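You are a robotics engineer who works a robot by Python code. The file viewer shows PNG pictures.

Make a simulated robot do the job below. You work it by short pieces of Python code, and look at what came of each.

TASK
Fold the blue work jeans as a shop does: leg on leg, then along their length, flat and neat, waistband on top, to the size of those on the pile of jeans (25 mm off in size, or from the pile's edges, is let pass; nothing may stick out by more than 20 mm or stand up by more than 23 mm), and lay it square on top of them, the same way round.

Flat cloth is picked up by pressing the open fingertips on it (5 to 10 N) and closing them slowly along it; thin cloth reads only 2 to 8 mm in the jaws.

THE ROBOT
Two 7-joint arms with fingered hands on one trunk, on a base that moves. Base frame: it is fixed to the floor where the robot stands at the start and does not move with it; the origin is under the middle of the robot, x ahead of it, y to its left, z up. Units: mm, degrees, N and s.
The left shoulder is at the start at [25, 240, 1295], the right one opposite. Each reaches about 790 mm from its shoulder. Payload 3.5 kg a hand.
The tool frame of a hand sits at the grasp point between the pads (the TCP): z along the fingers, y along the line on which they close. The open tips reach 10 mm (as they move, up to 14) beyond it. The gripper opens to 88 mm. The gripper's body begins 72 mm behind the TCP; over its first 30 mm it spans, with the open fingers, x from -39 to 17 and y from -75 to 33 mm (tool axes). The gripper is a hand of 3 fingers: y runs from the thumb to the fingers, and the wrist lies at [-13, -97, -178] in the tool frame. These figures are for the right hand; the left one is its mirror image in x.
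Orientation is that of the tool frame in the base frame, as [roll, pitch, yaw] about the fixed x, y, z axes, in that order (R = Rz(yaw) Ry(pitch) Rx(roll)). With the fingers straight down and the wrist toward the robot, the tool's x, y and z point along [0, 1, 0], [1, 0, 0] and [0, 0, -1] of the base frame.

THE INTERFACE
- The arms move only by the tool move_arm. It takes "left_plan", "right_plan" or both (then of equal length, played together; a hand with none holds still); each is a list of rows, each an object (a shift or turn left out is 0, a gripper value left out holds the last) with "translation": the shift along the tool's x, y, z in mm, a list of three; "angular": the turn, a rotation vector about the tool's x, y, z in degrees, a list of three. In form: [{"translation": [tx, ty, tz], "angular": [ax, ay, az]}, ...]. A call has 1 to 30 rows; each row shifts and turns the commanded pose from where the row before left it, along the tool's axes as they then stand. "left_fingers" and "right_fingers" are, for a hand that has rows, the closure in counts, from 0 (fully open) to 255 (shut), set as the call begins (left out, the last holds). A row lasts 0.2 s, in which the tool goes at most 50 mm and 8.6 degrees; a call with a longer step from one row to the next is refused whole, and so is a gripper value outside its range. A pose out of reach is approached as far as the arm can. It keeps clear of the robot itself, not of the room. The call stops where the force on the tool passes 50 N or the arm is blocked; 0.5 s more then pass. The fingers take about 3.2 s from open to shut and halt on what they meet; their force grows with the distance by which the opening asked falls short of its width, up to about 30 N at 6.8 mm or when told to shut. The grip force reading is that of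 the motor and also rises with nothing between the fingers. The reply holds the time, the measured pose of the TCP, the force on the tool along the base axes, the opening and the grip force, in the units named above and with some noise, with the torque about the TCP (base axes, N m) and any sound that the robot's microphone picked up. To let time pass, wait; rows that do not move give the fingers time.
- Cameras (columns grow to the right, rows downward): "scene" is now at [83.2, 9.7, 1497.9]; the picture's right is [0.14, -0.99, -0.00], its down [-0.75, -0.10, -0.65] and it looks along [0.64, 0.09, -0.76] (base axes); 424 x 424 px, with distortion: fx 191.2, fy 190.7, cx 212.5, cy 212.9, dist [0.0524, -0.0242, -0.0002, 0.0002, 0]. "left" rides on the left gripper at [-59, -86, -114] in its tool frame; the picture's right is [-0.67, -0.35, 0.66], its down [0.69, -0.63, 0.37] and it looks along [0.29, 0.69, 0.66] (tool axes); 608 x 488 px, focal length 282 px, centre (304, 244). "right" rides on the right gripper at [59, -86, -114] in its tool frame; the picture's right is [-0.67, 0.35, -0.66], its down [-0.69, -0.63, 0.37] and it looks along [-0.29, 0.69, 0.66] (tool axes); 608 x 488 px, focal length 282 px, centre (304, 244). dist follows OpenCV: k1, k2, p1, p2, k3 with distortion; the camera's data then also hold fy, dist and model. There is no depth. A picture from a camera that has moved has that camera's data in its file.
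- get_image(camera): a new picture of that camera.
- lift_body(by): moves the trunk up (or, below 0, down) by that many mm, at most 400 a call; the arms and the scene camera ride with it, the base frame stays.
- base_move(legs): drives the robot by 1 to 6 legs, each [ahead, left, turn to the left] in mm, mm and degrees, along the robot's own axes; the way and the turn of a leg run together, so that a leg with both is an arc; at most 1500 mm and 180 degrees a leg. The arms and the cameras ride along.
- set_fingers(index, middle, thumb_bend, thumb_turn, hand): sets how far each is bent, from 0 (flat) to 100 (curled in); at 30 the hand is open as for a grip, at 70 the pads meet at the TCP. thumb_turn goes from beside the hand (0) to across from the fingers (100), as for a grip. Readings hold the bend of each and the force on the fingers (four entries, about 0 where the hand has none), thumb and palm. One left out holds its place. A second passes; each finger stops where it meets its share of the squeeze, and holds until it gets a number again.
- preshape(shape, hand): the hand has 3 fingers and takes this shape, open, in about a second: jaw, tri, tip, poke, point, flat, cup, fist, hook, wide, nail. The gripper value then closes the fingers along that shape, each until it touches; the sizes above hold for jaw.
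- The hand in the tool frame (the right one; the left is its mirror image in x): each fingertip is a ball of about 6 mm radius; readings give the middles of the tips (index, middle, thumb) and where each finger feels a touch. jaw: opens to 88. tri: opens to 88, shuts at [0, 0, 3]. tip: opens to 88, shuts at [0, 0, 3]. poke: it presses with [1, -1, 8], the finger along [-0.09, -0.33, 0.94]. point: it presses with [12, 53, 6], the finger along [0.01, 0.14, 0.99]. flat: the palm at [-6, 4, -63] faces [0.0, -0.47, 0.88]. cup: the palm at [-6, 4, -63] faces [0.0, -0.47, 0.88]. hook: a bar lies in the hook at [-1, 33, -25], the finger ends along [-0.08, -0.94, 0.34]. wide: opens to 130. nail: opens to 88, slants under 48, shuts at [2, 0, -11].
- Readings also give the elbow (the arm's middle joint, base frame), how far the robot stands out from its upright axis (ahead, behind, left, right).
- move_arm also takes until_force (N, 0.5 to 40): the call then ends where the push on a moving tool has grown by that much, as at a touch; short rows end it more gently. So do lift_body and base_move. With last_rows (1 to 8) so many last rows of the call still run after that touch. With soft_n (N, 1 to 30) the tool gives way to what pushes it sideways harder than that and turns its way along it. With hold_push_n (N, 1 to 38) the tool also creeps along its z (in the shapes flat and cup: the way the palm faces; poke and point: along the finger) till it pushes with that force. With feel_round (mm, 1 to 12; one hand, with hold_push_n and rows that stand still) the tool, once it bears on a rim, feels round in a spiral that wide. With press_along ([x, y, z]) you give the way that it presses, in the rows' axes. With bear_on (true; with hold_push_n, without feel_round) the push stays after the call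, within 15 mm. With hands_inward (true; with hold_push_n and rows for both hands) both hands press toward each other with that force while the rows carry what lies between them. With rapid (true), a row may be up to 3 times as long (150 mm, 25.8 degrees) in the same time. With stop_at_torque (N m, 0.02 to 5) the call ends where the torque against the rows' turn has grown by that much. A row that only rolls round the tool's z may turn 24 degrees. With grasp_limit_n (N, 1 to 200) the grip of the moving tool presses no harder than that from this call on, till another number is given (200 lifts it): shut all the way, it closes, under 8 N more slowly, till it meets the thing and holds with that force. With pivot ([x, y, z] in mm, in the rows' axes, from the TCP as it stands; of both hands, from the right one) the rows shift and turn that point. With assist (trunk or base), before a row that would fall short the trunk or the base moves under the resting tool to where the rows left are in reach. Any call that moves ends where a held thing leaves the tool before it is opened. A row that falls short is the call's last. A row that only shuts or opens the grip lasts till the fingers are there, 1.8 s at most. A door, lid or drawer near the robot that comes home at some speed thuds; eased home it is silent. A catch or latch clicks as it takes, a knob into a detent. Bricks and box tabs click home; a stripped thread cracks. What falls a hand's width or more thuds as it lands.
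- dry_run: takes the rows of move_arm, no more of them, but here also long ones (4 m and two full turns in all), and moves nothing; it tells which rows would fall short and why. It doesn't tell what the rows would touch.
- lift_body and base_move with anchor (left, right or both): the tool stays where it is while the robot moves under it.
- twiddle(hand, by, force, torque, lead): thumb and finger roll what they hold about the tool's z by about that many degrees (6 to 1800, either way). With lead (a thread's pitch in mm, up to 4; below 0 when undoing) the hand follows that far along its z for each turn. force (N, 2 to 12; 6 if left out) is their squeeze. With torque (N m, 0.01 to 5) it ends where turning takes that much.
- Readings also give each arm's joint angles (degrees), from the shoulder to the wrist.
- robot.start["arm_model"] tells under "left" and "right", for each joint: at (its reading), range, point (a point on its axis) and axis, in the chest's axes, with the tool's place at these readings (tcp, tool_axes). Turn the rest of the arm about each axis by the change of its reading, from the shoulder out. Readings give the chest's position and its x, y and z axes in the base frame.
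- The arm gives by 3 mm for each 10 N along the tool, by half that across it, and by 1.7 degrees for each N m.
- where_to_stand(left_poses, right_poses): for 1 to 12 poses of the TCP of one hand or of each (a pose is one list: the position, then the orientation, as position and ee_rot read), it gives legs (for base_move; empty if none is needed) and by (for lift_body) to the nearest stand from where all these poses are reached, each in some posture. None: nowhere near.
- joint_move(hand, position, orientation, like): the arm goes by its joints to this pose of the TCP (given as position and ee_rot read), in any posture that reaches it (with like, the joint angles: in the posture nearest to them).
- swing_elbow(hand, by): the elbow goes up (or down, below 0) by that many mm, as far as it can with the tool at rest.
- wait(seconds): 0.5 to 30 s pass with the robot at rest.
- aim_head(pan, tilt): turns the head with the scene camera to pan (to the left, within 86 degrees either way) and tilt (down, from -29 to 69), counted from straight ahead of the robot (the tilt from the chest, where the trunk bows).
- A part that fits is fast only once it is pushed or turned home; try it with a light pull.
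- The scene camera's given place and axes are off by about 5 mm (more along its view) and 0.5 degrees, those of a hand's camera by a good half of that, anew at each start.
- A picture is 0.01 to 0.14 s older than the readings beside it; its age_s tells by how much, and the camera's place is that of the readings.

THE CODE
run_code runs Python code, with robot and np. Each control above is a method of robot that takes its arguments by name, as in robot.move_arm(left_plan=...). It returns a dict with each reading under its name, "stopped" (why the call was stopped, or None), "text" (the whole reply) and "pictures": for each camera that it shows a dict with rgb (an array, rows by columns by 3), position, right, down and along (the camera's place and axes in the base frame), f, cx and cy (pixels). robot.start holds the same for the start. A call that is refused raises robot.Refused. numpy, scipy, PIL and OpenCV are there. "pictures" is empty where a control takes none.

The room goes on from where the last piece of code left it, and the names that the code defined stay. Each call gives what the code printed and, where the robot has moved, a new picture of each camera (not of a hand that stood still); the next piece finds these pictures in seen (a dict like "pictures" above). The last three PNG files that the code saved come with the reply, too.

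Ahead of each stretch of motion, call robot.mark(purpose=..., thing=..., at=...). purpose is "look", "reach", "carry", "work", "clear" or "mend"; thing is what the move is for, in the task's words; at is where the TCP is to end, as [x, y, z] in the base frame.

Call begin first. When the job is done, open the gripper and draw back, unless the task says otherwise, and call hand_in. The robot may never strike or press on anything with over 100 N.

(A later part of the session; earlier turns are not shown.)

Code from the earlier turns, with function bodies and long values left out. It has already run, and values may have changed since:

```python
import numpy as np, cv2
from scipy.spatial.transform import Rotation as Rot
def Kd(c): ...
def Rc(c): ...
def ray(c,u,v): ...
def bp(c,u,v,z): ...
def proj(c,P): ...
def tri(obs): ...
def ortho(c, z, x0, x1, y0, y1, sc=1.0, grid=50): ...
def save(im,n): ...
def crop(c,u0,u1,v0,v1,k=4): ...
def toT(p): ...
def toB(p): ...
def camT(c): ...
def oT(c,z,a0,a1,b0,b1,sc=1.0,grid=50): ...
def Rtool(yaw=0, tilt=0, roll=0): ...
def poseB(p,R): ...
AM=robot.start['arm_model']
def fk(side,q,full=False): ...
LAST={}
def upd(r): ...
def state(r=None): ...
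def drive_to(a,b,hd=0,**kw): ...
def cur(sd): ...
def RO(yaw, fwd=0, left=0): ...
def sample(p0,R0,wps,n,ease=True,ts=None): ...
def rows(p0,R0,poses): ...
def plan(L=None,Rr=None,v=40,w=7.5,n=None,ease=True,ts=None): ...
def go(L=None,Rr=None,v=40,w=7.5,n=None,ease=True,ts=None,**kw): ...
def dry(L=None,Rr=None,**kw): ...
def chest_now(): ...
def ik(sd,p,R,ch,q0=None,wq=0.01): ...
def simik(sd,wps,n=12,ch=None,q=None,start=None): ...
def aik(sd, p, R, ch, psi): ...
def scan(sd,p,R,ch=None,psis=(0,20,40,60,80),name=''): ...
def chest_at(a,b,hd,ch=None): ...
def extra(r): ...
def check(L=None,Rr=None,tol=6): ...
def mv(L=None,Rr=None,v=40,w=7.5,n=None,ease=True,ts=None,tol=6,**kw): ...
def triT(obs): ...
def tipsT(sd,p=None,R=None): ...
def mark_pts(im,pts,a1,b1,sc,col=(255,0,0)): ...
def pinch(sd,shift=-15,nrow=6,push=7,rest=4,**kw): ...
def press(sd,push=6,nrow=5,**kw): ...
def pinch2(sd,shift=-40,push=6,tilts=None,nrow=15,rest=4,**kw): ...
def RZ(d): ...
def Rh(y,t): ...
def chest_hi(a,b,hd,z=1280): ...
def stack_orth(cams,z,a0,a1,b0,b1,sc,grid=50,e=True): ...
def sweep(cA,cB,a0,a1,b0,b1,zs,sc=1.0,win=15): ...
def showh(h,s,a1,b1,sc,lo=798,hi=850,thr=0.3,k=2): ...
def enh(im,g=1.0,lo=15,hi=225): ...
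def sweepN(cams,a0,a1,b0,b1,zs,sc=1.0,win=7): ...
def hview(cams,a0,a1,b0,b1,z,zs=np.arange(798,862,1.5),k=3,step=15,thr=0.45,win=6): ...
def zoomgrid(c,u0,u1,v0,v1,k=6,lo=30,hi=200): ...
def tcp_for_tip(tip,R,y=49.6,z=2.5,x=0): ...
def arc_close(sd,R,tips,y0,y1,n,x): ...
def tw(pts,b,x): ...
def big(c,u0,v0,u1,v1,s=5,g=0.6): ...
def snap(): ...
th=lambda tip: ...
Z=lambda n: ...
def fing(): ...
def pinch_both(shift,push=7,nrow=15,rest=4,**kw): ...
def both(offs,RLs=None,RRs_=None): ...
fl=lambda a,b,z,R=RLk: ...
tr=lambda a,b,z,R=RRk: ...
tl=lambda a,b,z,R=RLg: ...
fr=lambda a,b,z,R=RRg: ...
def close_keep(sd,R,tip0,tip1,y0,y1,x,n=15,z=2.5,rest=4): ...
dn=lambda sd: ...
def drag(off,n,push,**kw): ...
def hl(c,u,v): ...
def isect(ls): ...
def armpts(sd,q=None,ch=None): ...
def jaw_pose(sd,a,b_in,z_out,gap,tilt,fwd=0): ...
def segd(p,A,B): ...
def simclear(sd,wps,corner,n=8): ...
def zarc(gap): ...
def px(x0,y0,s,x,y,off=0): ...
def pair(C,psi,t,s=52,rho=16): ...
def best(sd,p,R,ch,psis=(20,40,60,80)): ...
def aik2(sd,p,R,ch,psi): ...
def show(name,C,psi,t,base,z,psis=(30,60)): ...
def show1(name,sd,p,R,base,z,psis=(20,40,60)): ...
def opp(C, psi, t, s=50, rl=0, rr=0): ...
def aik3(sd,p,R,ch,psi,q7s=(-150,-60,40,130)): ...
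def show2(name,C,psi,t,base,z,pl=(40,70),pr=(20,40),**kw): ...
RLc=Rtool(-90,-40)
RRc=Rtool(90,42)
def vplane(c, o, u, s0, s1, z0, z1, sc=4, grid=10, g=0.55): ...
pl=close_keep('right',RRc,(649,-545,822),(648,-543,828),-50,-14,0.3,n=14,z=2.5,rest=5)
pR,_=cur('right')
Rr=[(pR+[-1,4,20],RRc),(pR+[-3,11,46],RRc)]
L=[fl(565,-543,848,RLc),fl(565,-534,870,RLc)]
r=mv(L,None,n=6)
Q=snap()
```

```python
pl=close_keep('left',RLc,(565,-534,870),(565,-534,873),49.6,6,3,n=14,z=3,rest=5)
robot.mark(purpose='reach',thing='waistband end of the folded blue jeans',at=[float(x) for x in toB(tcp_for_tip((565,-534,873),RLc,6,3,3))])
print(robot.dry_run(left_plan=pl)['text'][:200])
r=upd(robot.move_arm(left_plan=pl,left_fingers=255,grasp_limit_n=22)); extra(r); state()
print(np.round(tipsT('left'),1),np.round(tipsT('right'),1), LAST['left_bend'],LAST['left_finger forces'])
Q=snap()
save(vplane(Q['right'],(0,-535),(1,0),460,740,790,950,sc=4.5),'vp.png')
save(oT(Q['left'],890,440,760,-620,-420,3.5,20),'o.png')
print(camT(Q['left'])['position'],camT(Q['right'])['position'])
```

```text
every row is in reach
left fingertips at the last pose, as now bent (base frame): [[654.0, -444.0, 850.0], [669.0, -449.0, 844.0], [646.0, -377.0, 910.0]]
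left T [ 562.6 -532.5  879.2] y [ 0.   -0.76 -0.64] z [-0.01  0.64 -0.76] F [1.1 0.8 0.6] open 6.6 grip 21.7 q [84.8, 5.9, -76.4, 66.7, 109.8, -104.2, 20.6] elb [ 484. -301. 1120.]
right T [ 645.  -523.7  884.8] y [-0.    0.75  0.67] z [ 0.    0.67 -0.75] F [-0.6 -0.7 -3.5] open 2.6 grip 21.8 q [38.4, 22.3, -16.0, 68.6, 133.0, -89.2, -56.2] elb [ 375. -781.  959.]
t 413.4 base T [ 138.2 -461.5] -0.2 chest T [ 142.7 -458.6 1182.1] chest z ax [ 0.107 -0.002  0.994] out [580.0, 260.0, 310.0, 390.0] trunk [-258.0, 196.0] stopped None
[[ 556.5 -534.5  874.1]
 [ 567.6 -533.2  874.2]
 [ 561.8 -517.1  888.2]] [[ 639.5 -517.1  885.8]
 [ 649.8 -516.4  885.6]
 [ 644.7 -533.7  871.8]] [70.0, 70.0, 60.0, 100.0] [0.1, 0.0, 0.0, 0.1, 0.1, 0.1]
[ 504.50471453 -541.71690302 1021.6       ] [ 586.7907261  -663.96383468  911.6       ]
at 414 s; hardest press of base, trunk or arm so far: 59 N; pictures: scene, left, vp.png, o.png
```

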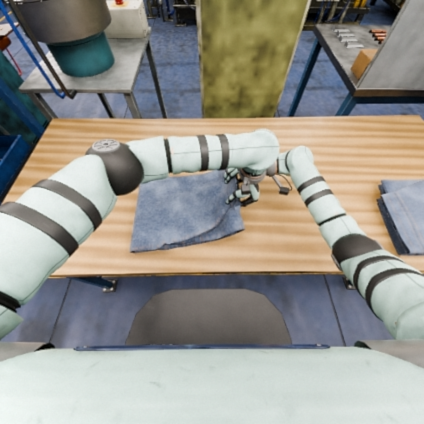

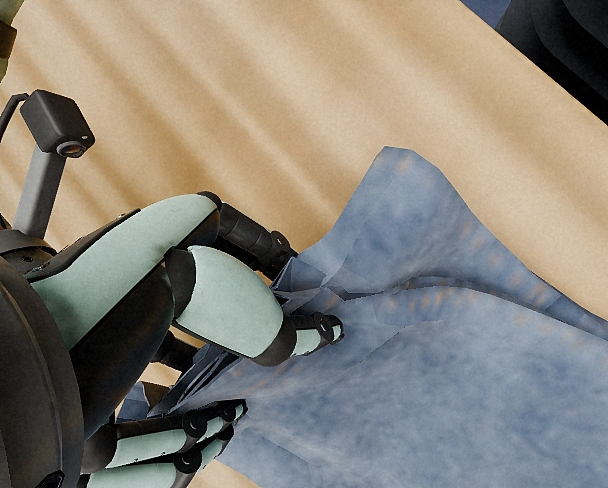

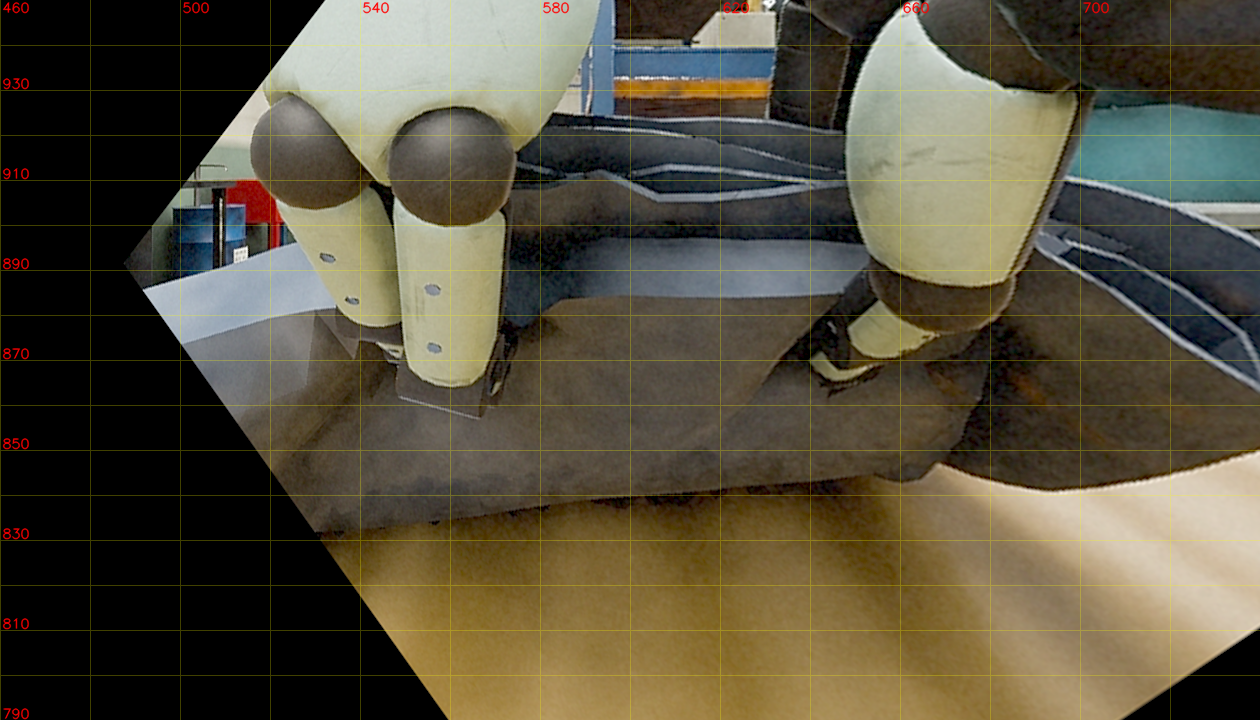

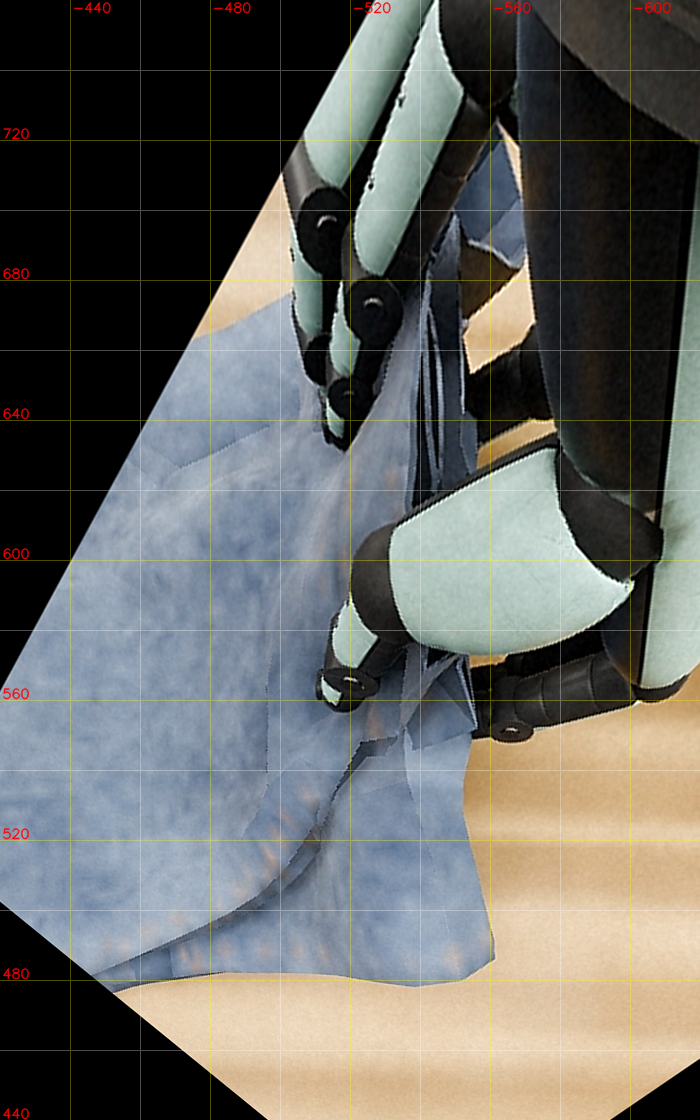

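```python
import time
t0=time.time()
B0=(138,-461.5,0)
show2('lift',(604,-470,1040),90,41,B0,1183,pl=(50,70,85),pr=(20,40),s=41.5)
show2('hang',(604,-470,1230),90,41,B0,1372,pl=(50,70,85),pr=(20,40),s=41.5)
show2('45',(620,-480,1230),45,41,B0,1372,pl=(50,70,85),pr=(20,40),s=41.5)
show2('0',(660,-490,1230),0,41,B0,1372,pl=(50,70,85),pr=(20,40),s=41.5)
show2('-55',(696,-500,1230),-55,41,B0,1372,pl=(50,70,85),pr=(20,40),s=41.5)
show2('td',(548,-1355,1190),-90,41,(115,-1000,-35),1372,pl=(50,70,85),pr=(20,40),s=41.5)
show2('end',(548,-1045,885),-90,45,(115,-710,-35),1200,pl=(50,70,85),pr=(20,40),s=41.5)
print(time.time()-t0, AM['left']['range'])
```

```text
== lift (604, -470, 1040) 90 41 (138, -461.5, 0) 1183
   left 50 ('bend', 492)
   left 70 ([86, 16, -52, 85, 138, -150, 52], 14, [483, -254, 1155], 492)
   left 85 ([94, 22, -64, 85, 134, -129, 39], 30, [484, -244, 1196], 492)
   right 20 ([47, 16, -6, 87, 120, -95, -24], 38, [412, -740, 986], 481)
   right 40 ([50, 28, -21, 87, 128, -77, -33], 35, [420, -791, 1015], 481)
== hang (604, -470, 1230) 90 41 (138, -461.5, 0) 1372
   left 50 ('bend', 533)
   left 70 ([79, 11, -52, 70, 128, -144, 35], 20, [430, -275, 1359], 533)
   left 85 ([86, 15, -63, 70, 129, -128, 26], 34, [431, -267, 1391], 533)
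   right 20 ([47, 13, -7, 68, 123, -96, -34], 35, [390, -725, 1219], 532)
   right 40 ([49, 23, -23, 68, 133, -82, -42], 30, [396, -763, 1240], 532)
== 45 (620, -480, 1230) 45 41 (138, -461.5, 0) 1372
   left 50 ('bend', 515)
   left 70 ([77, 15, -52, 76, 126, -141, -11], 22, [433, -248, 1353], 515)
   left 85 ([84, 20, -64, 77, 126, -125, -20], 37, [434, -239, 1390], 515)
   right 20 ([26, 14, -11, 108, 63, -64, 2], 36, [310, -754, 1136], 401)
   right 40 ([31, 29, -24, 108, 60, -50, 13], 35, [325, -818, 1173], 401)
== 0 (660, -490, 1230) 0 41 (138, -461.5, 0) 1372
   left 50 ([72, 8, -34, 65, 113, -151, -65], 13, [427, -269, 1328], 542)
   left 70 ([78, 16, -50, 66, 117, -132, -74], 32, [433, -249, 1363], 542)
   left 85 ([84, 20, -63, 66, 121, -119, -79], 42, [434, -242, 1392], 542)
   right 20 ([27, 6, -27, 113, 0, -83, 60], 28, [306, -706, 1128], 379)
   right 40 ([35, 20, -38, 114, 8, -91, 79], 30, [342, -764, 1166], 379)
== -55 (696, -500, 1230) -55 41 (138, -461.5, 0) 1372
   left 50 ('far', 607)
   left 70 ('far', 607)
   left 85 ('far', 607)
   right 20 ([50, -15, -27, 69, -12, -140, 122], 8, [358, -580, 1215], 528)
   right 40 ([56, -6, -41, 69, 28, -165, 150], -1, [385, -608, 1237], 528)
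== td (548, -1355, 1190) -90 41 (115, -1000, -35) 1372
   left 50 ('far', 607)
   left 70 ('far', 607)
   left 85 ('far', 607)
   right 20 ([46, -14, -30, 66, -13, -137, 125], 9, [218, -1223, 1201], 533)
   right 40 ([52, -6, -43, 66, 22, -157, 148], 6, [225, -1261, 1222], 533)
== end (548, -1045, 885) -90 45 (115, -710, -35) 1200
   left 50 ([64, 12, -40, 61, 82, -111, -154], 18, [497, -711, 1069], 549)
   left 70 ([71, 18, -56, 61, 93, -99, -153], 18, [516, -707, 1101], 549)
   left 85 ([77, 21, -69, 62, 101, -90, -154], 17, [525, -709, 1127], 549)
   right 20 ([42, -14, -40, 57, -14, -139, 146], 8, [220, -932, 979], 551)
   right 40 ([49, -8, -54, 57, 20, -157, 166], 5, [233, -962, 995], 551)
0.985891580581665 [[-66.0, 170.0], [-23.0, 147.0], [-147.0, 147.0], [2.0, 144.0], [-164.0, 164.0], [-164.0, 164.0], [-172.0, 172.0]]
at 414 s; hardest press of base, trunk or arm so far: 59 N; pictures: none, as the robot has not moved
```

```python
def W2(C,psi,tl_=40,tr_=42,rl=0,rr=0,s=41.5):
    # C = middle between the two pinch centres; each pinch centre sits at tool (0,-5,3)
    x=np.array([np.cos(np.radians(psi+90)),np.sin(np.radians(psi+90)),0]); C=np.array(C,float)
    RL=Rtool(psi+180,-tl_,rl); RR=Rtool(psi,tr_,rr)
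    return (C+s*x-RL@[0,-6,3],RL),(C-s*x-RR@[0,-5,3],RR)
def path(lst):
    w=[W2(*a[:2],**(a[2] if len(a)>2 else {})) for a in lst]
    return [x[0] for x in w],[x[1] for x in w]
print(W2((603.7,-525.5,880),90)[0][0],W2((603.7,-525.5,880),90)[1][0])
L,Rr=path([((603.7,-495,950),90),((603.7,-455,1040),90)])
dry(L,Rr)
simik('left',L,4); simik('right',Rr,4)
L,Rr=path([((603.7,-495,950),90),((603.7,-455,1040),90),((620,-465,1040),45),((650,-460,1040),0),((650,-440,1040),-55,dict(rl=-8,rr=5))])
dry(L,Rr,v=100,w=20)
simik('left',L,12); simik('right',Rr,12)
```

```text
[ 562.2        -532.02462949  878.44140767] [ 645.2        -523.79166769  885.57508751]
6 rows: every row is in reach
left fingertips at the last pose, as now bent (base frame): [[634.0, -348.0, 1033.0], [644.0, -346.0, 1033.0], [635.0, -331.0, 1047.0]]
right fingertips at the last pose, as now bent (base frame): [[713.0, -317.0, 1046.0], [723.0, -314.0, 1047.0], [721.0, -332.0, 1033.0]]
left [ 562. -515.  918.] [  88.   11.  -76.   74.  115. -107.   24.] 0.4 [ 497. -281. 1144.]
left [ 562. -497.  958.] [  92.   17.  -75.   80.  121. -110.   27.] 0.4 [ 504. -260. 1171.]
left [ 562. -479.  998.] [  95.   22.  -74.   84.  127. -113.   29.] 0.3 [ 506. -241. 1200.]
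left [ 562. -462. 1038.] [  99.   26.  -73.   87.  133. -115.   30.] 0.2 [ 505. -223. 1229.]
right [ 645. -507.  925.] [ 40.  23. -17.  74. 131. -86. -50.] 0.4 [ 385. -782.  965.]
right [ 645. -489.  965.] [ 43.  24. -18.  79. 129. -83. -44.] 0.4 [ 396. -782.  975.]
right [ 645. -471. 1005.] [ 46.  24. -19.  83. 128. -81. -38.] 0.3 [ 410. -780.  988.]
right [ 645. -453. 1046.] [ 50.  24. -20.  85. 126. -79. -32.] 0.3 [ 426. -775. 1005.]
14 rows: right hand would fall short: row 13, 14 (row 13: the arm would meet the robot's body; short by 13.0 mm and 9.0 degrees; the last pose is in reach with the trunk moved by -150.0 mm; with assist the robot looks for a place from which the rows are in reach)
left fingertips at the last pose, as now bent (base frame): [[749.0, -268.0, 1034.0], [742.0, -277.0, 1032.0], [758.0, -284.0, 1048.0]]
right fingertips at the last pose, as now bent (base frame): [[702.0, -340.0, 1046.0], [696.0, -348.0, 1046.0], [687.0, -332.0, 1032.0]]
left [ 562. -508.  933.] [  89.   13.  -75.   76.  117. -108.   25.] 0.6 [ 500. -273. 1154.]
left [ 562. -481.  998.] [  96.   21.  -74.   84.  127. -112.   29.] 0.5 [ 506. -243. 1201.]
left [ 562. -460. 1038.] [  99.   27.  -73.   88.  133. -115.   29.] 0.2 [ 505. -222. 1228.]
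left [ 568. -451. 1038.] [  96.   27.  -69.   91.  132. -119.   16.] 0.3 [ 506. -213. 1217.]
left [ 578. -445. 1038.] [  93.   28.  -66.   92.  131. -123.    2.] 0.4 [ 506. -206. 1203.]
left [ 591. -438. 1038.] [  90.   28.  -62.   94.  131. -127.  -12.] 0.4 [ 506. -197. 1188.]
left [ 608. -430. 1038.] [  87.   29.  -58.   94.  130. -131.  -26.] 0.4 [ 504. -189. 1173.]
left [ 628. -423. 1038.] [  84.   29.  -54.   92.  130. -136.  -40.] 0.5 [ 502. -183. 1158.]
left [ 645. -418. 1038.] [  81.   28.  -49.   91.  130. -141.  -55.] 0.5 [ 499. -180. 1144.]
left [ 658. -415. 1038.] [  78.   28.  -46.   90.  130. -147.  -69.] 0.5 [ 497. -179. 1131.]
left [ 670. -412. 1038.] [  76.   26.  -41.   89.  130. -154.  -84.] 0.5 [ 494. -181. 1118.]
left [ 680. -411. 1038.] [  73.   24.  -37.   88.  131. -162.  -98.] 0.6 [ 490. -185. 1104.]
right [ 645. -501.  938.] [ 41.  23. -17.  76. 131. -85. -48.] 0.5 [ 388. -782.  968.]
right [ 645. -474. 1000.] [ 46.  24. -18.  82. 128. -81. -39.] 0.5 [ 408. -780.  986.]
right [ 645. -453. 1046.] [ 50.  24. -20.  85. 126. -79. -32.] 0.3 [ 426. -775. 1005.]
right [ 646. -462. 1046.] [ 43.  25. -17.  99. 106. -67. -21.] 1.5 [ 397. -788.  979.]
right [ 649. -480. 1046.] [ 36.  22. -14. 110.  82. -63.  -5.] 1.6 [ 368. -784.  952.]
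right [ 651. -493. 1046.] [ 31.  14. -11. 119.  59. -68.  10.] 1.4 [ 340. -750.  924.]
right [ 651. -498. 1046.] [ 26.   1. -13. 125.  30. -75.  21.] 1.4 [ 310. -682.  904.]
right [ 652. -501. 1046.] [ 23. -10. -20. 125.   0. -77.  32.] 1.5 [ 287. -626.  903.]
right [ 651. -501. 1046.] [ 23. -17. -26. 119. -26. -80.  47.] 1.3 [ 279. -589.  913.]
right [ 644. -494. 1046.] [ 25. -22. -30. 110. -43. -89.  64.] 1.1 [ 281. -563.  926.]
right [ 632. -482. 1046.] [  34.  -22.  -33.   99.  -42. -113.   88.] 2.2 [ 312. -555.  943.]
right [ 617. -465. 1046.] [  45.  -22.  -35.   85.  -23. -146.  119.] 5.7 [ 349. -545.  972.]
at 414 s; hardest press of base, trunk or arm so far: 59 N; pictures: scene
```

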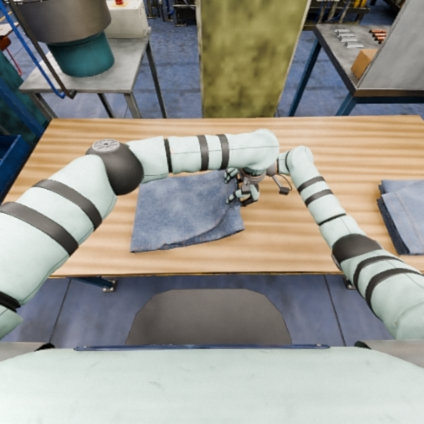

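```python
def mapc(pose,ch):
    cp,cR=ch; np_,nR=chest_now(); p,R=pose
    return (np_+nR@(cR.T@(p-cp)), nR@cR.T@R)
def tryseq(seq,v=120,w=20):
    L=[];Rr=[]
    for (C,psi,kw,base,z) in seq:
        a,b=W2(C,psi,**kw)
        if base is not None: ch=chest_hi(*base,z); a=mapc(a,ch); b=mapc(b,ch)
        L.append(a);Rr.append(b)
    pl=plan(L,Rr,v,w); t=robot.dry_run(**pl)['text']
    return len(pl['left_plan']),' | '.join(l[:170] for l in t.split('\n') if 'fingertips' not in l)
pre=[((603.7,-455,1040),90,{},None,0),((620,-480,1230),45,{},B0,1372),((650,-500,1230),0,{},B0,1372)]
for bb in (-1000,-1040,-1080):
  for hd in (-35,-42):
    for kw in (dict(rl=-10,rr=5),dict(rl=-15,rr=10,tl_=48,tr_=36)):
        print(bb,hd,kw,tryseq(pre+[((548,-1355,1200),-90,kw,(118,bb,hd),1372)]))
```

```text
-1000 -35 {'rl': -10, 'rr': 5} (13, 'every row is in reach')
-1000 -35 {'rl': -15, 'rr': 10, 'tl_': 48, 'tr_': 36} (13, 'every row is in reach')
-1000 -42 {'rl': -10, 'rr': 5} (14, "right hand would fall short: row 14 (row 14: the arm would meet the robot's body; short by 17.0 mm and 5.0 degrees; the last pose is in reach with the trunk moved by 50.0")
-1000 -42 {'rl': -15, 'rr': 10, 'tl_': 48, 'tr_': 36} (14, "right hand would fall short: row 14 (row 14: the arm would meet the robot's body; short by 10.0 mm and 3.0 degrees; the last pose is in reach with the trunk moved by 50.0")
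-1040 -35 {'rl': -10, 'rr': 5} (14, "right hand would fall short: row 14 (row 14: the arm would meet the robot's body; short by 16.0 mm and 8.0 degrees; the last pose is in reach with the trunk moved by 50.0")
-1040 -35 {'rl': -15, 'rr': 10, 'tl_': 48, 'tr_': 36} (13, "right hand would fall short: row 13 (row 13: the arm would meet the robot's body; short by 16.0 mm and 9.0 degrees; the last pose is in reach with the trunk moved by 50.0")
-1040 -42 {'rl': -10, 'rr': 5} (14, "right hand would fall short: row 13 (row 13: the arm would meet the robot's body; short by 18.0 mm and 5.0 degrees; the last pose is in reach with the trunk moved by 50.0")
-1040 -42 {'rl': -15, 'rr': 10, 'tl_': 48, 'tr_': 36} (14, "right hand would fall short: row 13 (row 13: the arm would meet the robot's body; short by 17.0 mm and 5.0 degrees; the last pose is in reach with the trunk moved by 50.0")
-1080 -35 {'rl': -10, 'rr': 5} (14, "right hand would fall short: row 13, 14 (row 13: the arm would meet the robot's body; short by 23.0 mm and 9.0 degrees; no clear posture reaches the last pose from here; ")
-1080 -35 {'rl': -15, 'rr': 10, 'tl_': 48, 'tr_': 36} (14, "right hand would fall short: row 13 (row 13: the arm would meet the robot's body; short by 19.0 mm and 7.0 degrees; the last pose is in reach with the trunk moved by 50.0")
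-1080 -42 {'rl': -10, 'rr': 5} (15, "right hand would fall short: row 14, 15 (row 14: the arm would meet the robot's body; short by 35.0 mm and 7.0 degrees; no clear posture reaches the last pose from here; ")
-1080 -42 {'rl': -15, 'rr': 10, 'tl_': 48, 'tr_': 36} (15, "right hand would fall short: row 13 (row 13: the arm would meet the robot's body; short by 4.0 mm and 1.0 degrees; the last pose is in reach with the trunk moved by 50.0 ")
at 414 s; hardest press of base, trunk or arm so far: 59 N; pictures: scene
```

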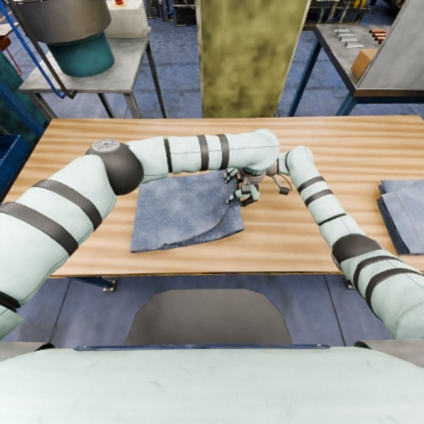

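```python
k0=dict(rl=-10,rr=5)
pre2=pre+[((548,-1355,1200),-90,k0,(118,-1000,-35),1372)]
for zc in (1372,1250):
  for dz in (-172,-240,-310,-365):
    out=[]
    for db in (-385,-355,-325,-295,-265,-235):
        n,t=tryseq(pre2+[((548,-1000+db,zc+dz),-90,k0,(118,-1000,-35),zc)])
        out.append('ok' if t.startswith('every') else t[0]+('B' if 'body' in t else 'x'))
    print(zc,dz,out)
```

```text
1372 -172 ['lx', 'ok', 'rB', 'rB', 'rB', 'rB']
1372 -240 ['lx', 'ok', 'ok', 'rB', 'rB', 'rB']
1372 -310 ['lx', 'ok', 'ok', 'rB', 'rB', 'rB']
1372 -365 ['lx', 'lx', 'rB', 'rB', 'rB', 'rB']
1250 -172 ['ok', 'ok', 'ok', 'rB', 'rB', 'rB']
1250 -240 ['ok', 'ok', 'rB', 'rB', 'rB', 'rB']
1250 -310 ['ok', 'ok', 'ok', 'rB', 'rB', 'rB']
1250 -365 ['lx', 'ok', 'ok', 'rB', 'rB', 'rB']
at 414 s; hardest press of base, trunk or arm so far: 59 N; pictures: scene
```

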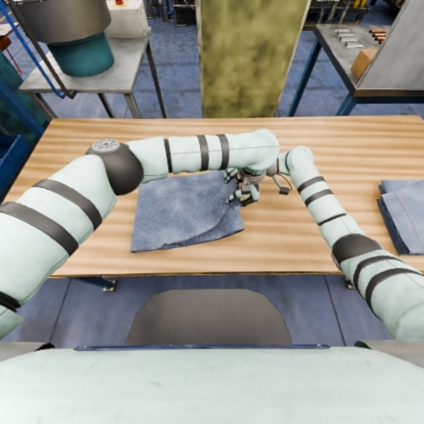

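```python
L,Rr=path([((603.7,-497,950),90),((603.7,-460,1040),90)])
robot.mark(purpose='carry',thing='folded blue jeans',at=[float(x) for x in toB(Rr[-1][0]+[0,0,190])])
r=mv(L,Rr,n=10)
Q=snap()
save(big(Q['scene'],100,100,330,300,4,0.9),'s_big.png')
```

```text
left T [ 562.  -466.4 1037.7] y [ 0.   -0.77 -0.64] z [-0.01  0.64 -0.77] F [ 1.4  0.2 -2.6] open 0.3 grip 21.9 q [99.8, 25.9, -72.8, 86.9, 133.9, -115.3, 30.5] elb [ 503. -227. 1231.]
right T [ 645.  -457.8 1045.3] y [-0.    0.74  0.67] z [ 0.    0.67 -0.74] F [ 0.7 -0.7 -4.7] open 2.4 grip 22.4 q [50.1, 25.2, -19.5, 86.4, 126.2, -78.4, -32.1] elb [ 422. -779. 1006.]
t 416.3 base T [ 138.2 -461.5] -0.2 chest T [ 143.3 -458.1 1182. ] chest z ax [ 0.107 -0.001  0.994] out [580.0, 260.0, 310.0, 390.0] trunk [-258.0, 196.0] stopped None
at 416 s; hardest press of base, trunk or arm so far: 59 N; pictures: scene, right, left, s_big.png
```

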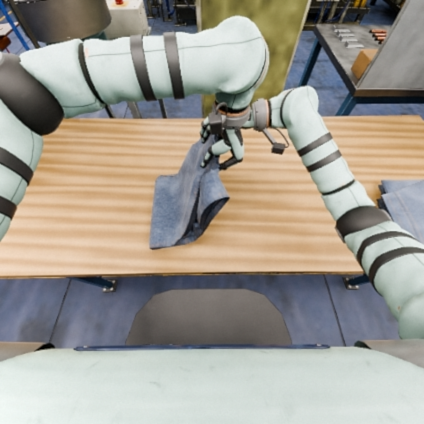

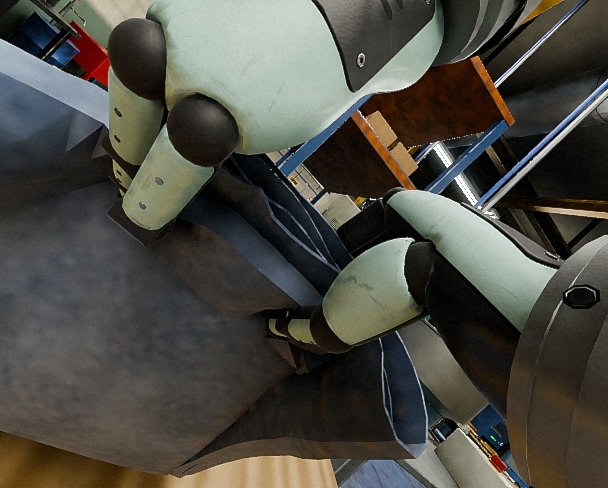

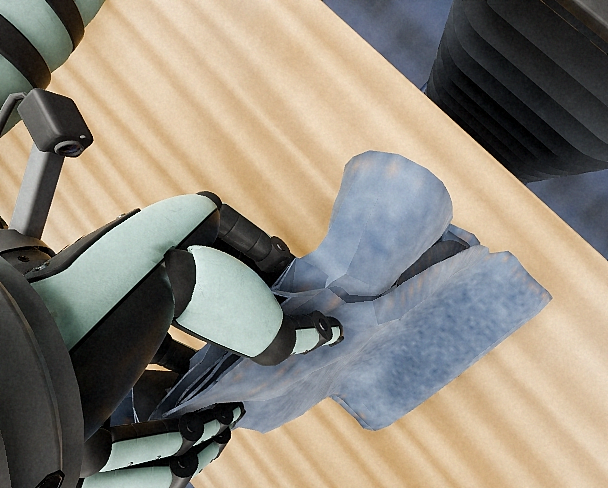

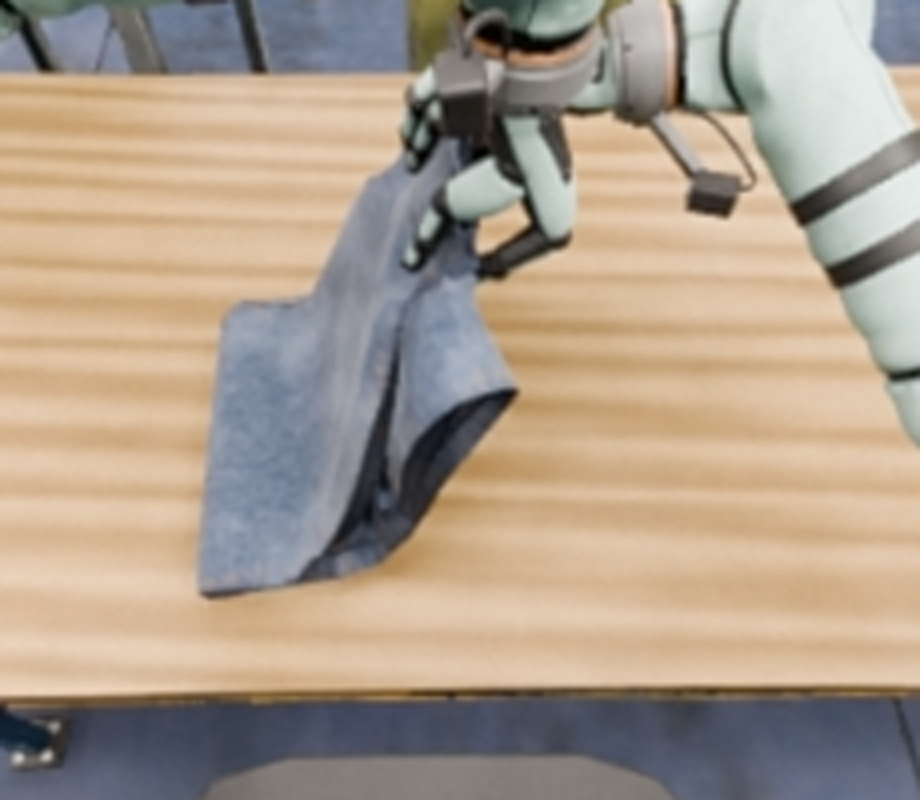

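```python
print(np.round(tipsT('left'),1),np.round(tipsT('right'),1), LAST['left_bend'],LAST['right_bend'])
save(big(Q['right'],20,60,380,400,3.3,0.5),'r_big.png')
save(big(Q['left'],220,130,500,400,4,0.8),'l_big.png')
save(vplane(Q['right'],(0,-468),(1,0),460,740,900,1100,sc=4.5),'vp.png')
```

```text
[[ 557.7 -467.3 1031.7]
 [ 570.3 -466.1 1031. ]
 [ 562.7 -450.5 1047. ]] [[ 639.5 -451.1 1046.3]
 [ 649.8 -450.4 1046.1]
 [ 644.6 -467.7 1032.3]] [69.0, 70.0, 61.0, 100.0] [70.0, 69.0, 63.0, 100.0]
at 416 s; hardest press of base, trunk or arm so far: 59 N; pictures: r_big.png, l_big.png, vp.png
```

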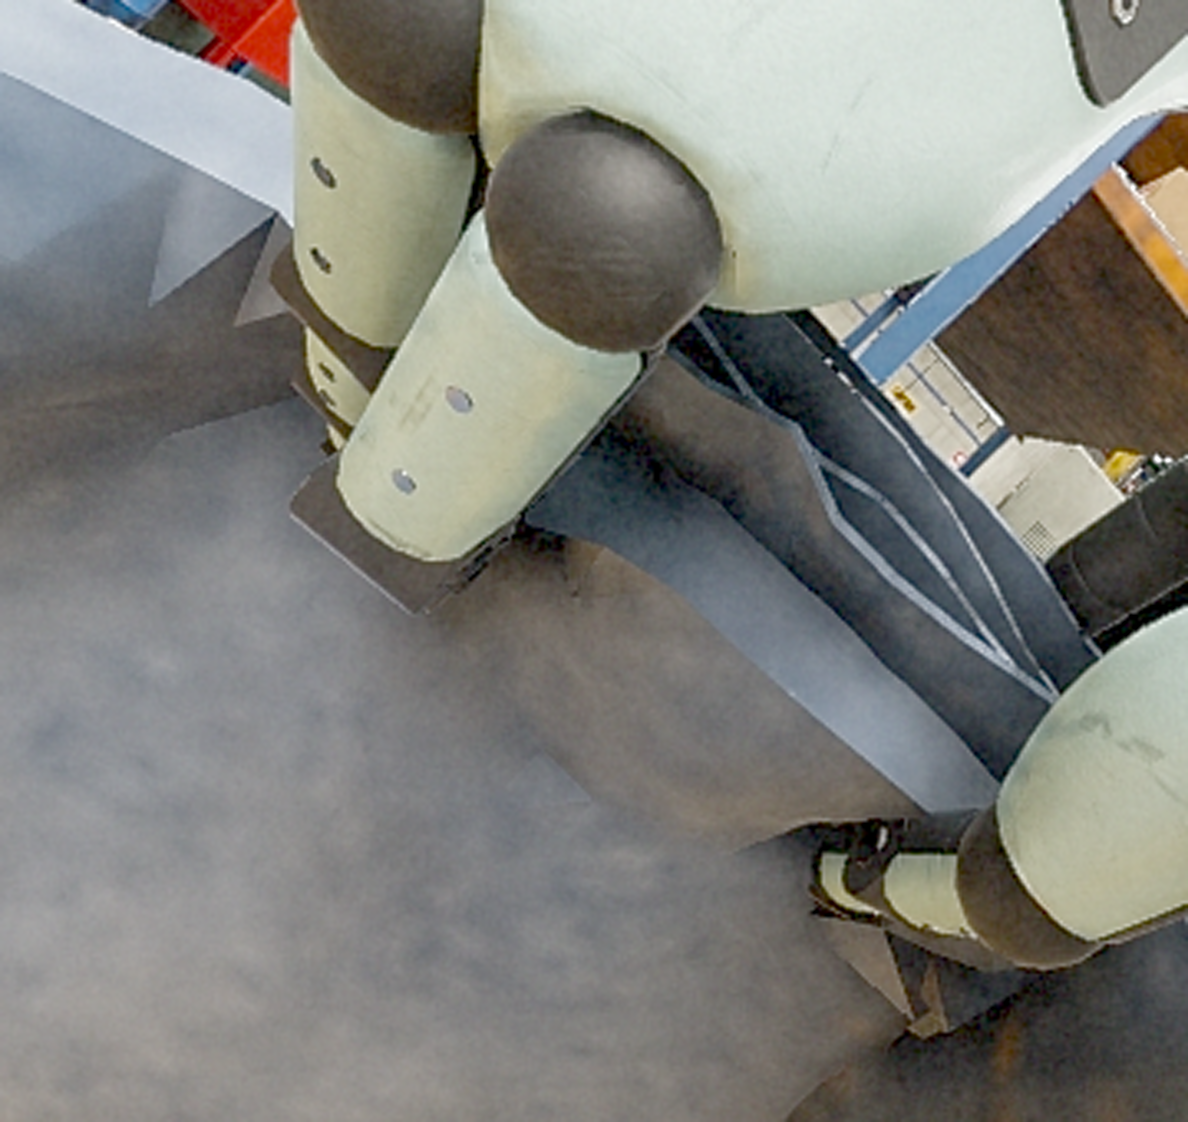

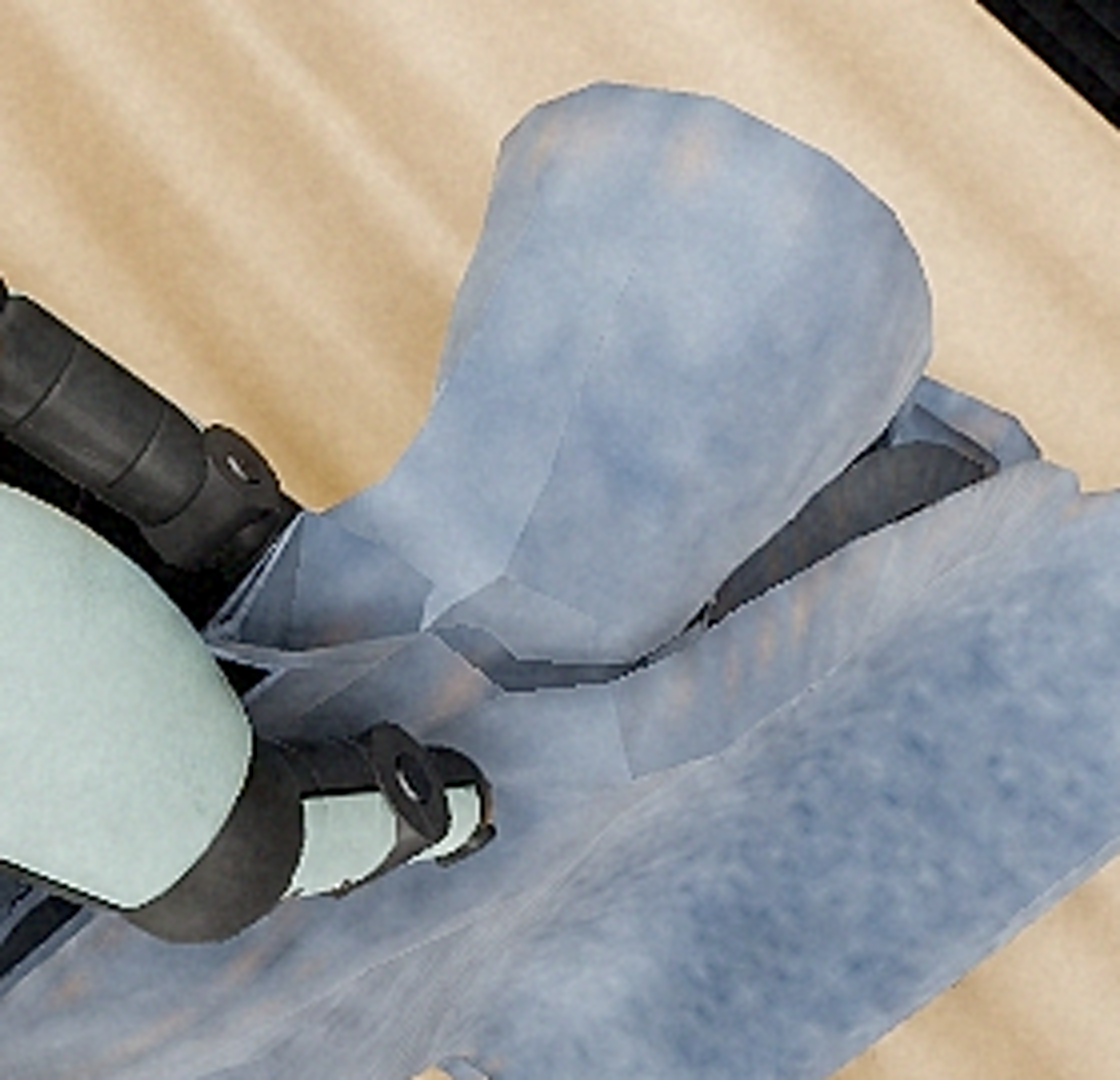

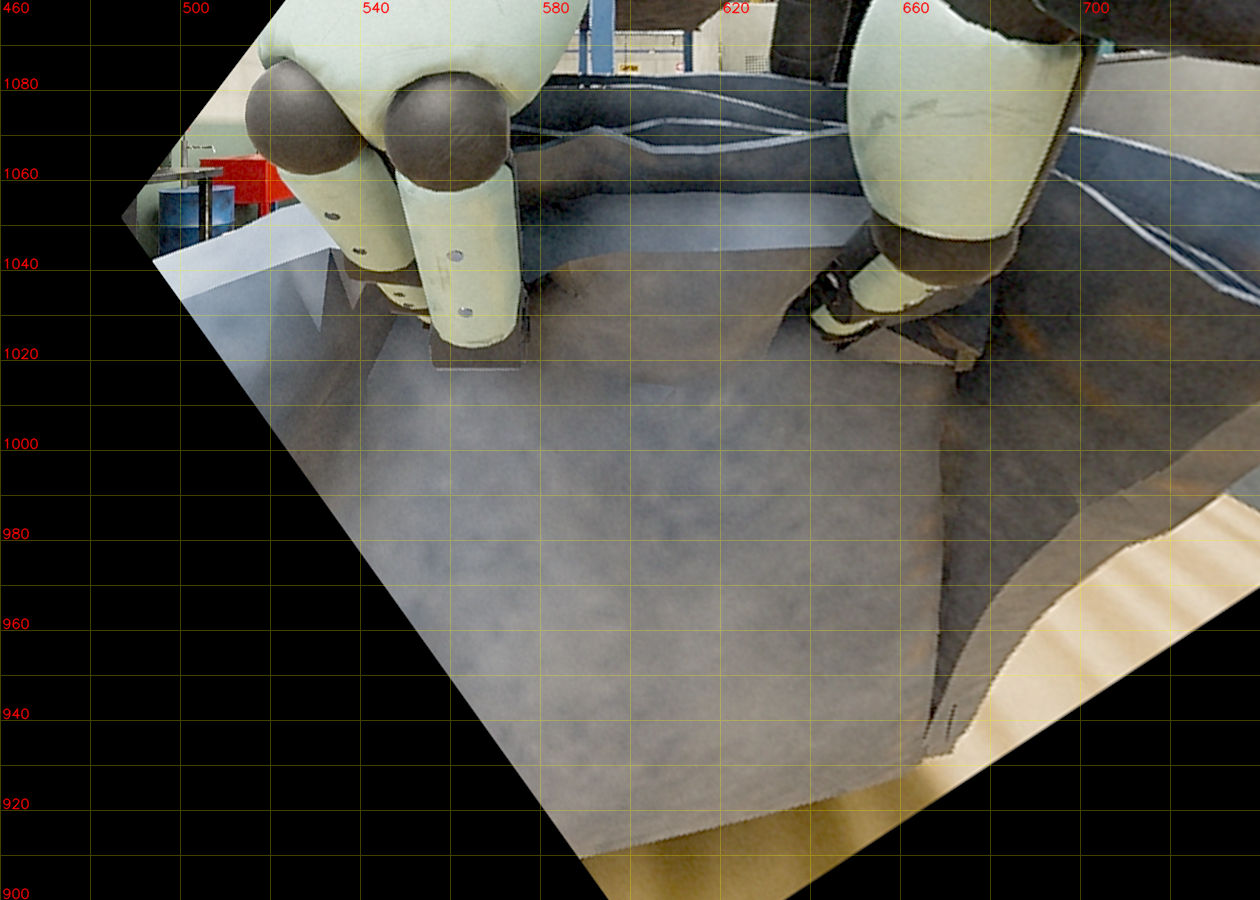

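```python
r=upd(robot.lift_body(by=188)); extra(r); state()
Q=snap()
for k in Q: save(Q[k]['rgb'],f'q_{k}.png')
```

```text
left T [ 563.3 -466.3 1224.2] y [ 0.   -0.77 -0.64] z [ 0.    0.64 -0.77] F [ 0.2  1.7 -2.5] open 0.2 grip 21.6 q [99.3, 23.3, -81.4, 78.5, 134.3, -105.8, 18.0] elb [ 466. -238. 1447.]
right T [ 645.3 -458.3 1232.5] y [-0.    0.74  0.67] z [ 0.    0.67 -0.74] F [ 0.5 -0.6 -4.5] open 2.4 grip 22.1 q [48.9, 21.9, -20.4, 75.4, 129.1, -81.2, -37.5] elb [ 405. -764. 1214.]
t 419.5 base T [ 138.2 -461.5] -0.2 chest T [ 112.5 -457.9 1371.7] chest z ax [ 0.004 -0.001  1.   ] out [580.0, 260.0, 300.0, 380.0] trunk [-446.0, 8.0] stopped None
at 420 s; hardest press of base, trunk or arm so far: 59 N; pictures: scene, right, left, q_scene.png, q_left.png, q_right.png
```

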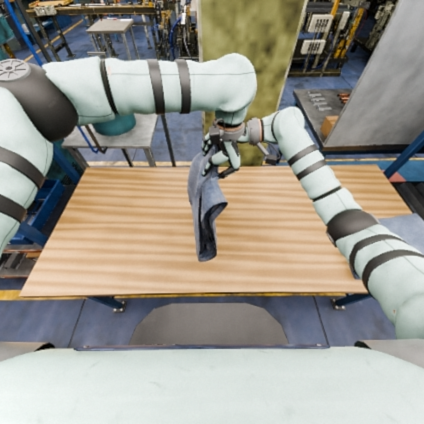

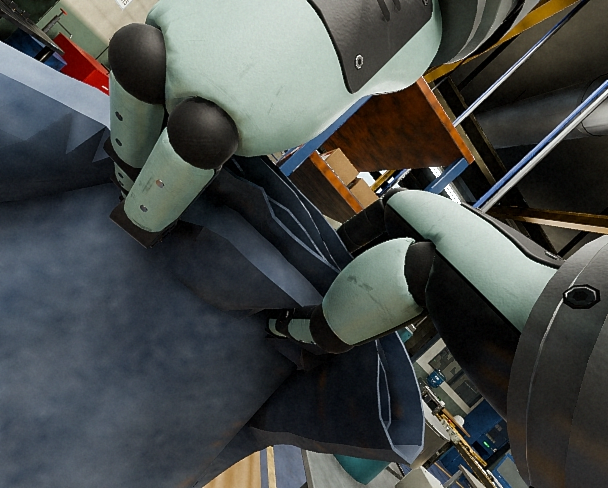

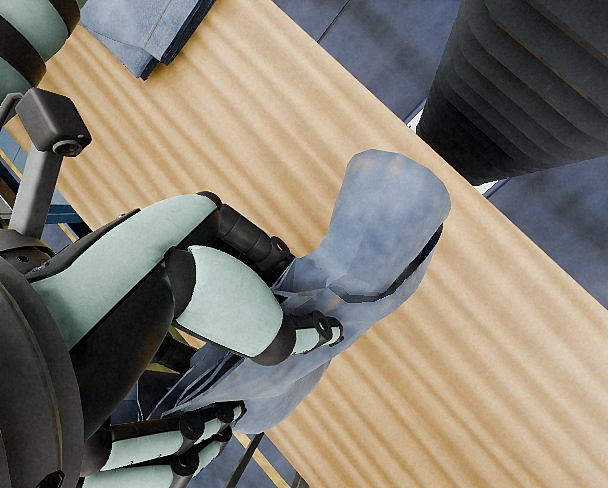

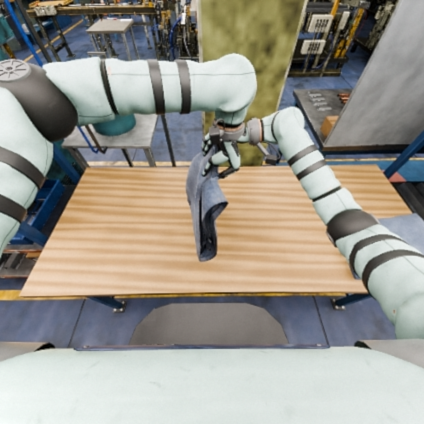

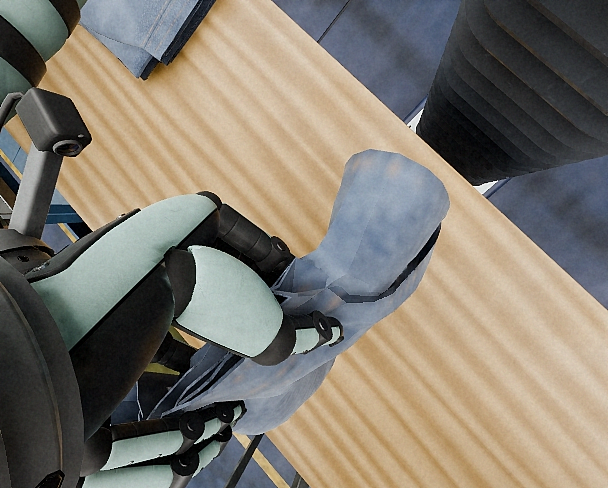

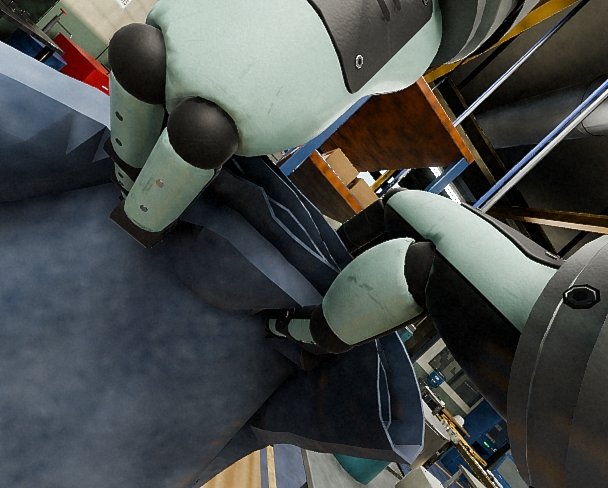

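```python
save(big(Q['scene'],160,110,270,280,7,0.7),'s_big.png')
save(vplane(Q['scene'],(470,0),(0,1),-330,-600,820,1280,sc=2,grid=20),'vp.png')
def chest_hi(a,b,hd,z=1280):
    x=np.interp(z,[1114,1182,1293,1372],[26,4.5,-22,-26]); pit=np.interp(z,[1114,1182,1293,1372],[10.5,6.1,1.3,0.23])
    Zm=RZ(hd); return np.array([a,b,0.])+Zm@np.array([x,3.6,z]), Zm@Rot.from_euler('y',pit,degrees=True).as_matrix()
B0=(138.2,-461.5,-0.2)
print(chest_hi(*B0,1371.7)[0],chest_now()[0])
pre=[((620,-480,1228),45,{},B0,1371.7),((655,-500,1228),0,{},B0,1371.7)]
for bb in (-970,-985,-1000,-1015,-1030):
  for hd in (-30,-35,-40):
    print(bb,hd,[tryseq(pre+[((548,-1355,zz),-90,k0,(118,bb,hd),1371.7)])[1][:45] for zz in (1228,1180)])
```

```text
[ 112.22791453 -457.80931802 1371.7       ] [ 112.49960686 -457.8784538  1371.7       ]
-970 -30 ['left hand would fall short: row 10 (row 10: t', 'left hand would fall short: row 11 (row 11: t']
-970 -35 ['every row is in reach', 'every row is in reach']
-970 -40 ['every row is in reach', 'every row is in reach']
-985 -30 ['every row is in reach', 'every row is in reach']
-985 -35 ['every row is in reach', 'every row is in reach']
-985 -40 ['every row is in reach', 'every row is in reach']
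-1000 -30 ['every row is in reach', 'every row is in reach']
-1000 -35 ['every row is in reach', 'every row is in reach']
-1000 -40 ['every row is in reach', 'every row is in reach']
-1015 -30 ['every row is in reach', 'every row is in reach']
-1015 -35 ['every row is in reach', 'every row is in reach']
-1015 -40 ['every row is in reach', 'every row is in reach']
-1030 -30 ['every row is in reach', 'every row is in reach']
-1030 -35 ['every row is in reach', 'every row is in reach']
-1030 -40 ['every row is in reach', 'every row is in reach']
at 422 s; hardest press of base, trunk or arm so far: 59 N; pictures: scene, s_big.png, vp.png
```

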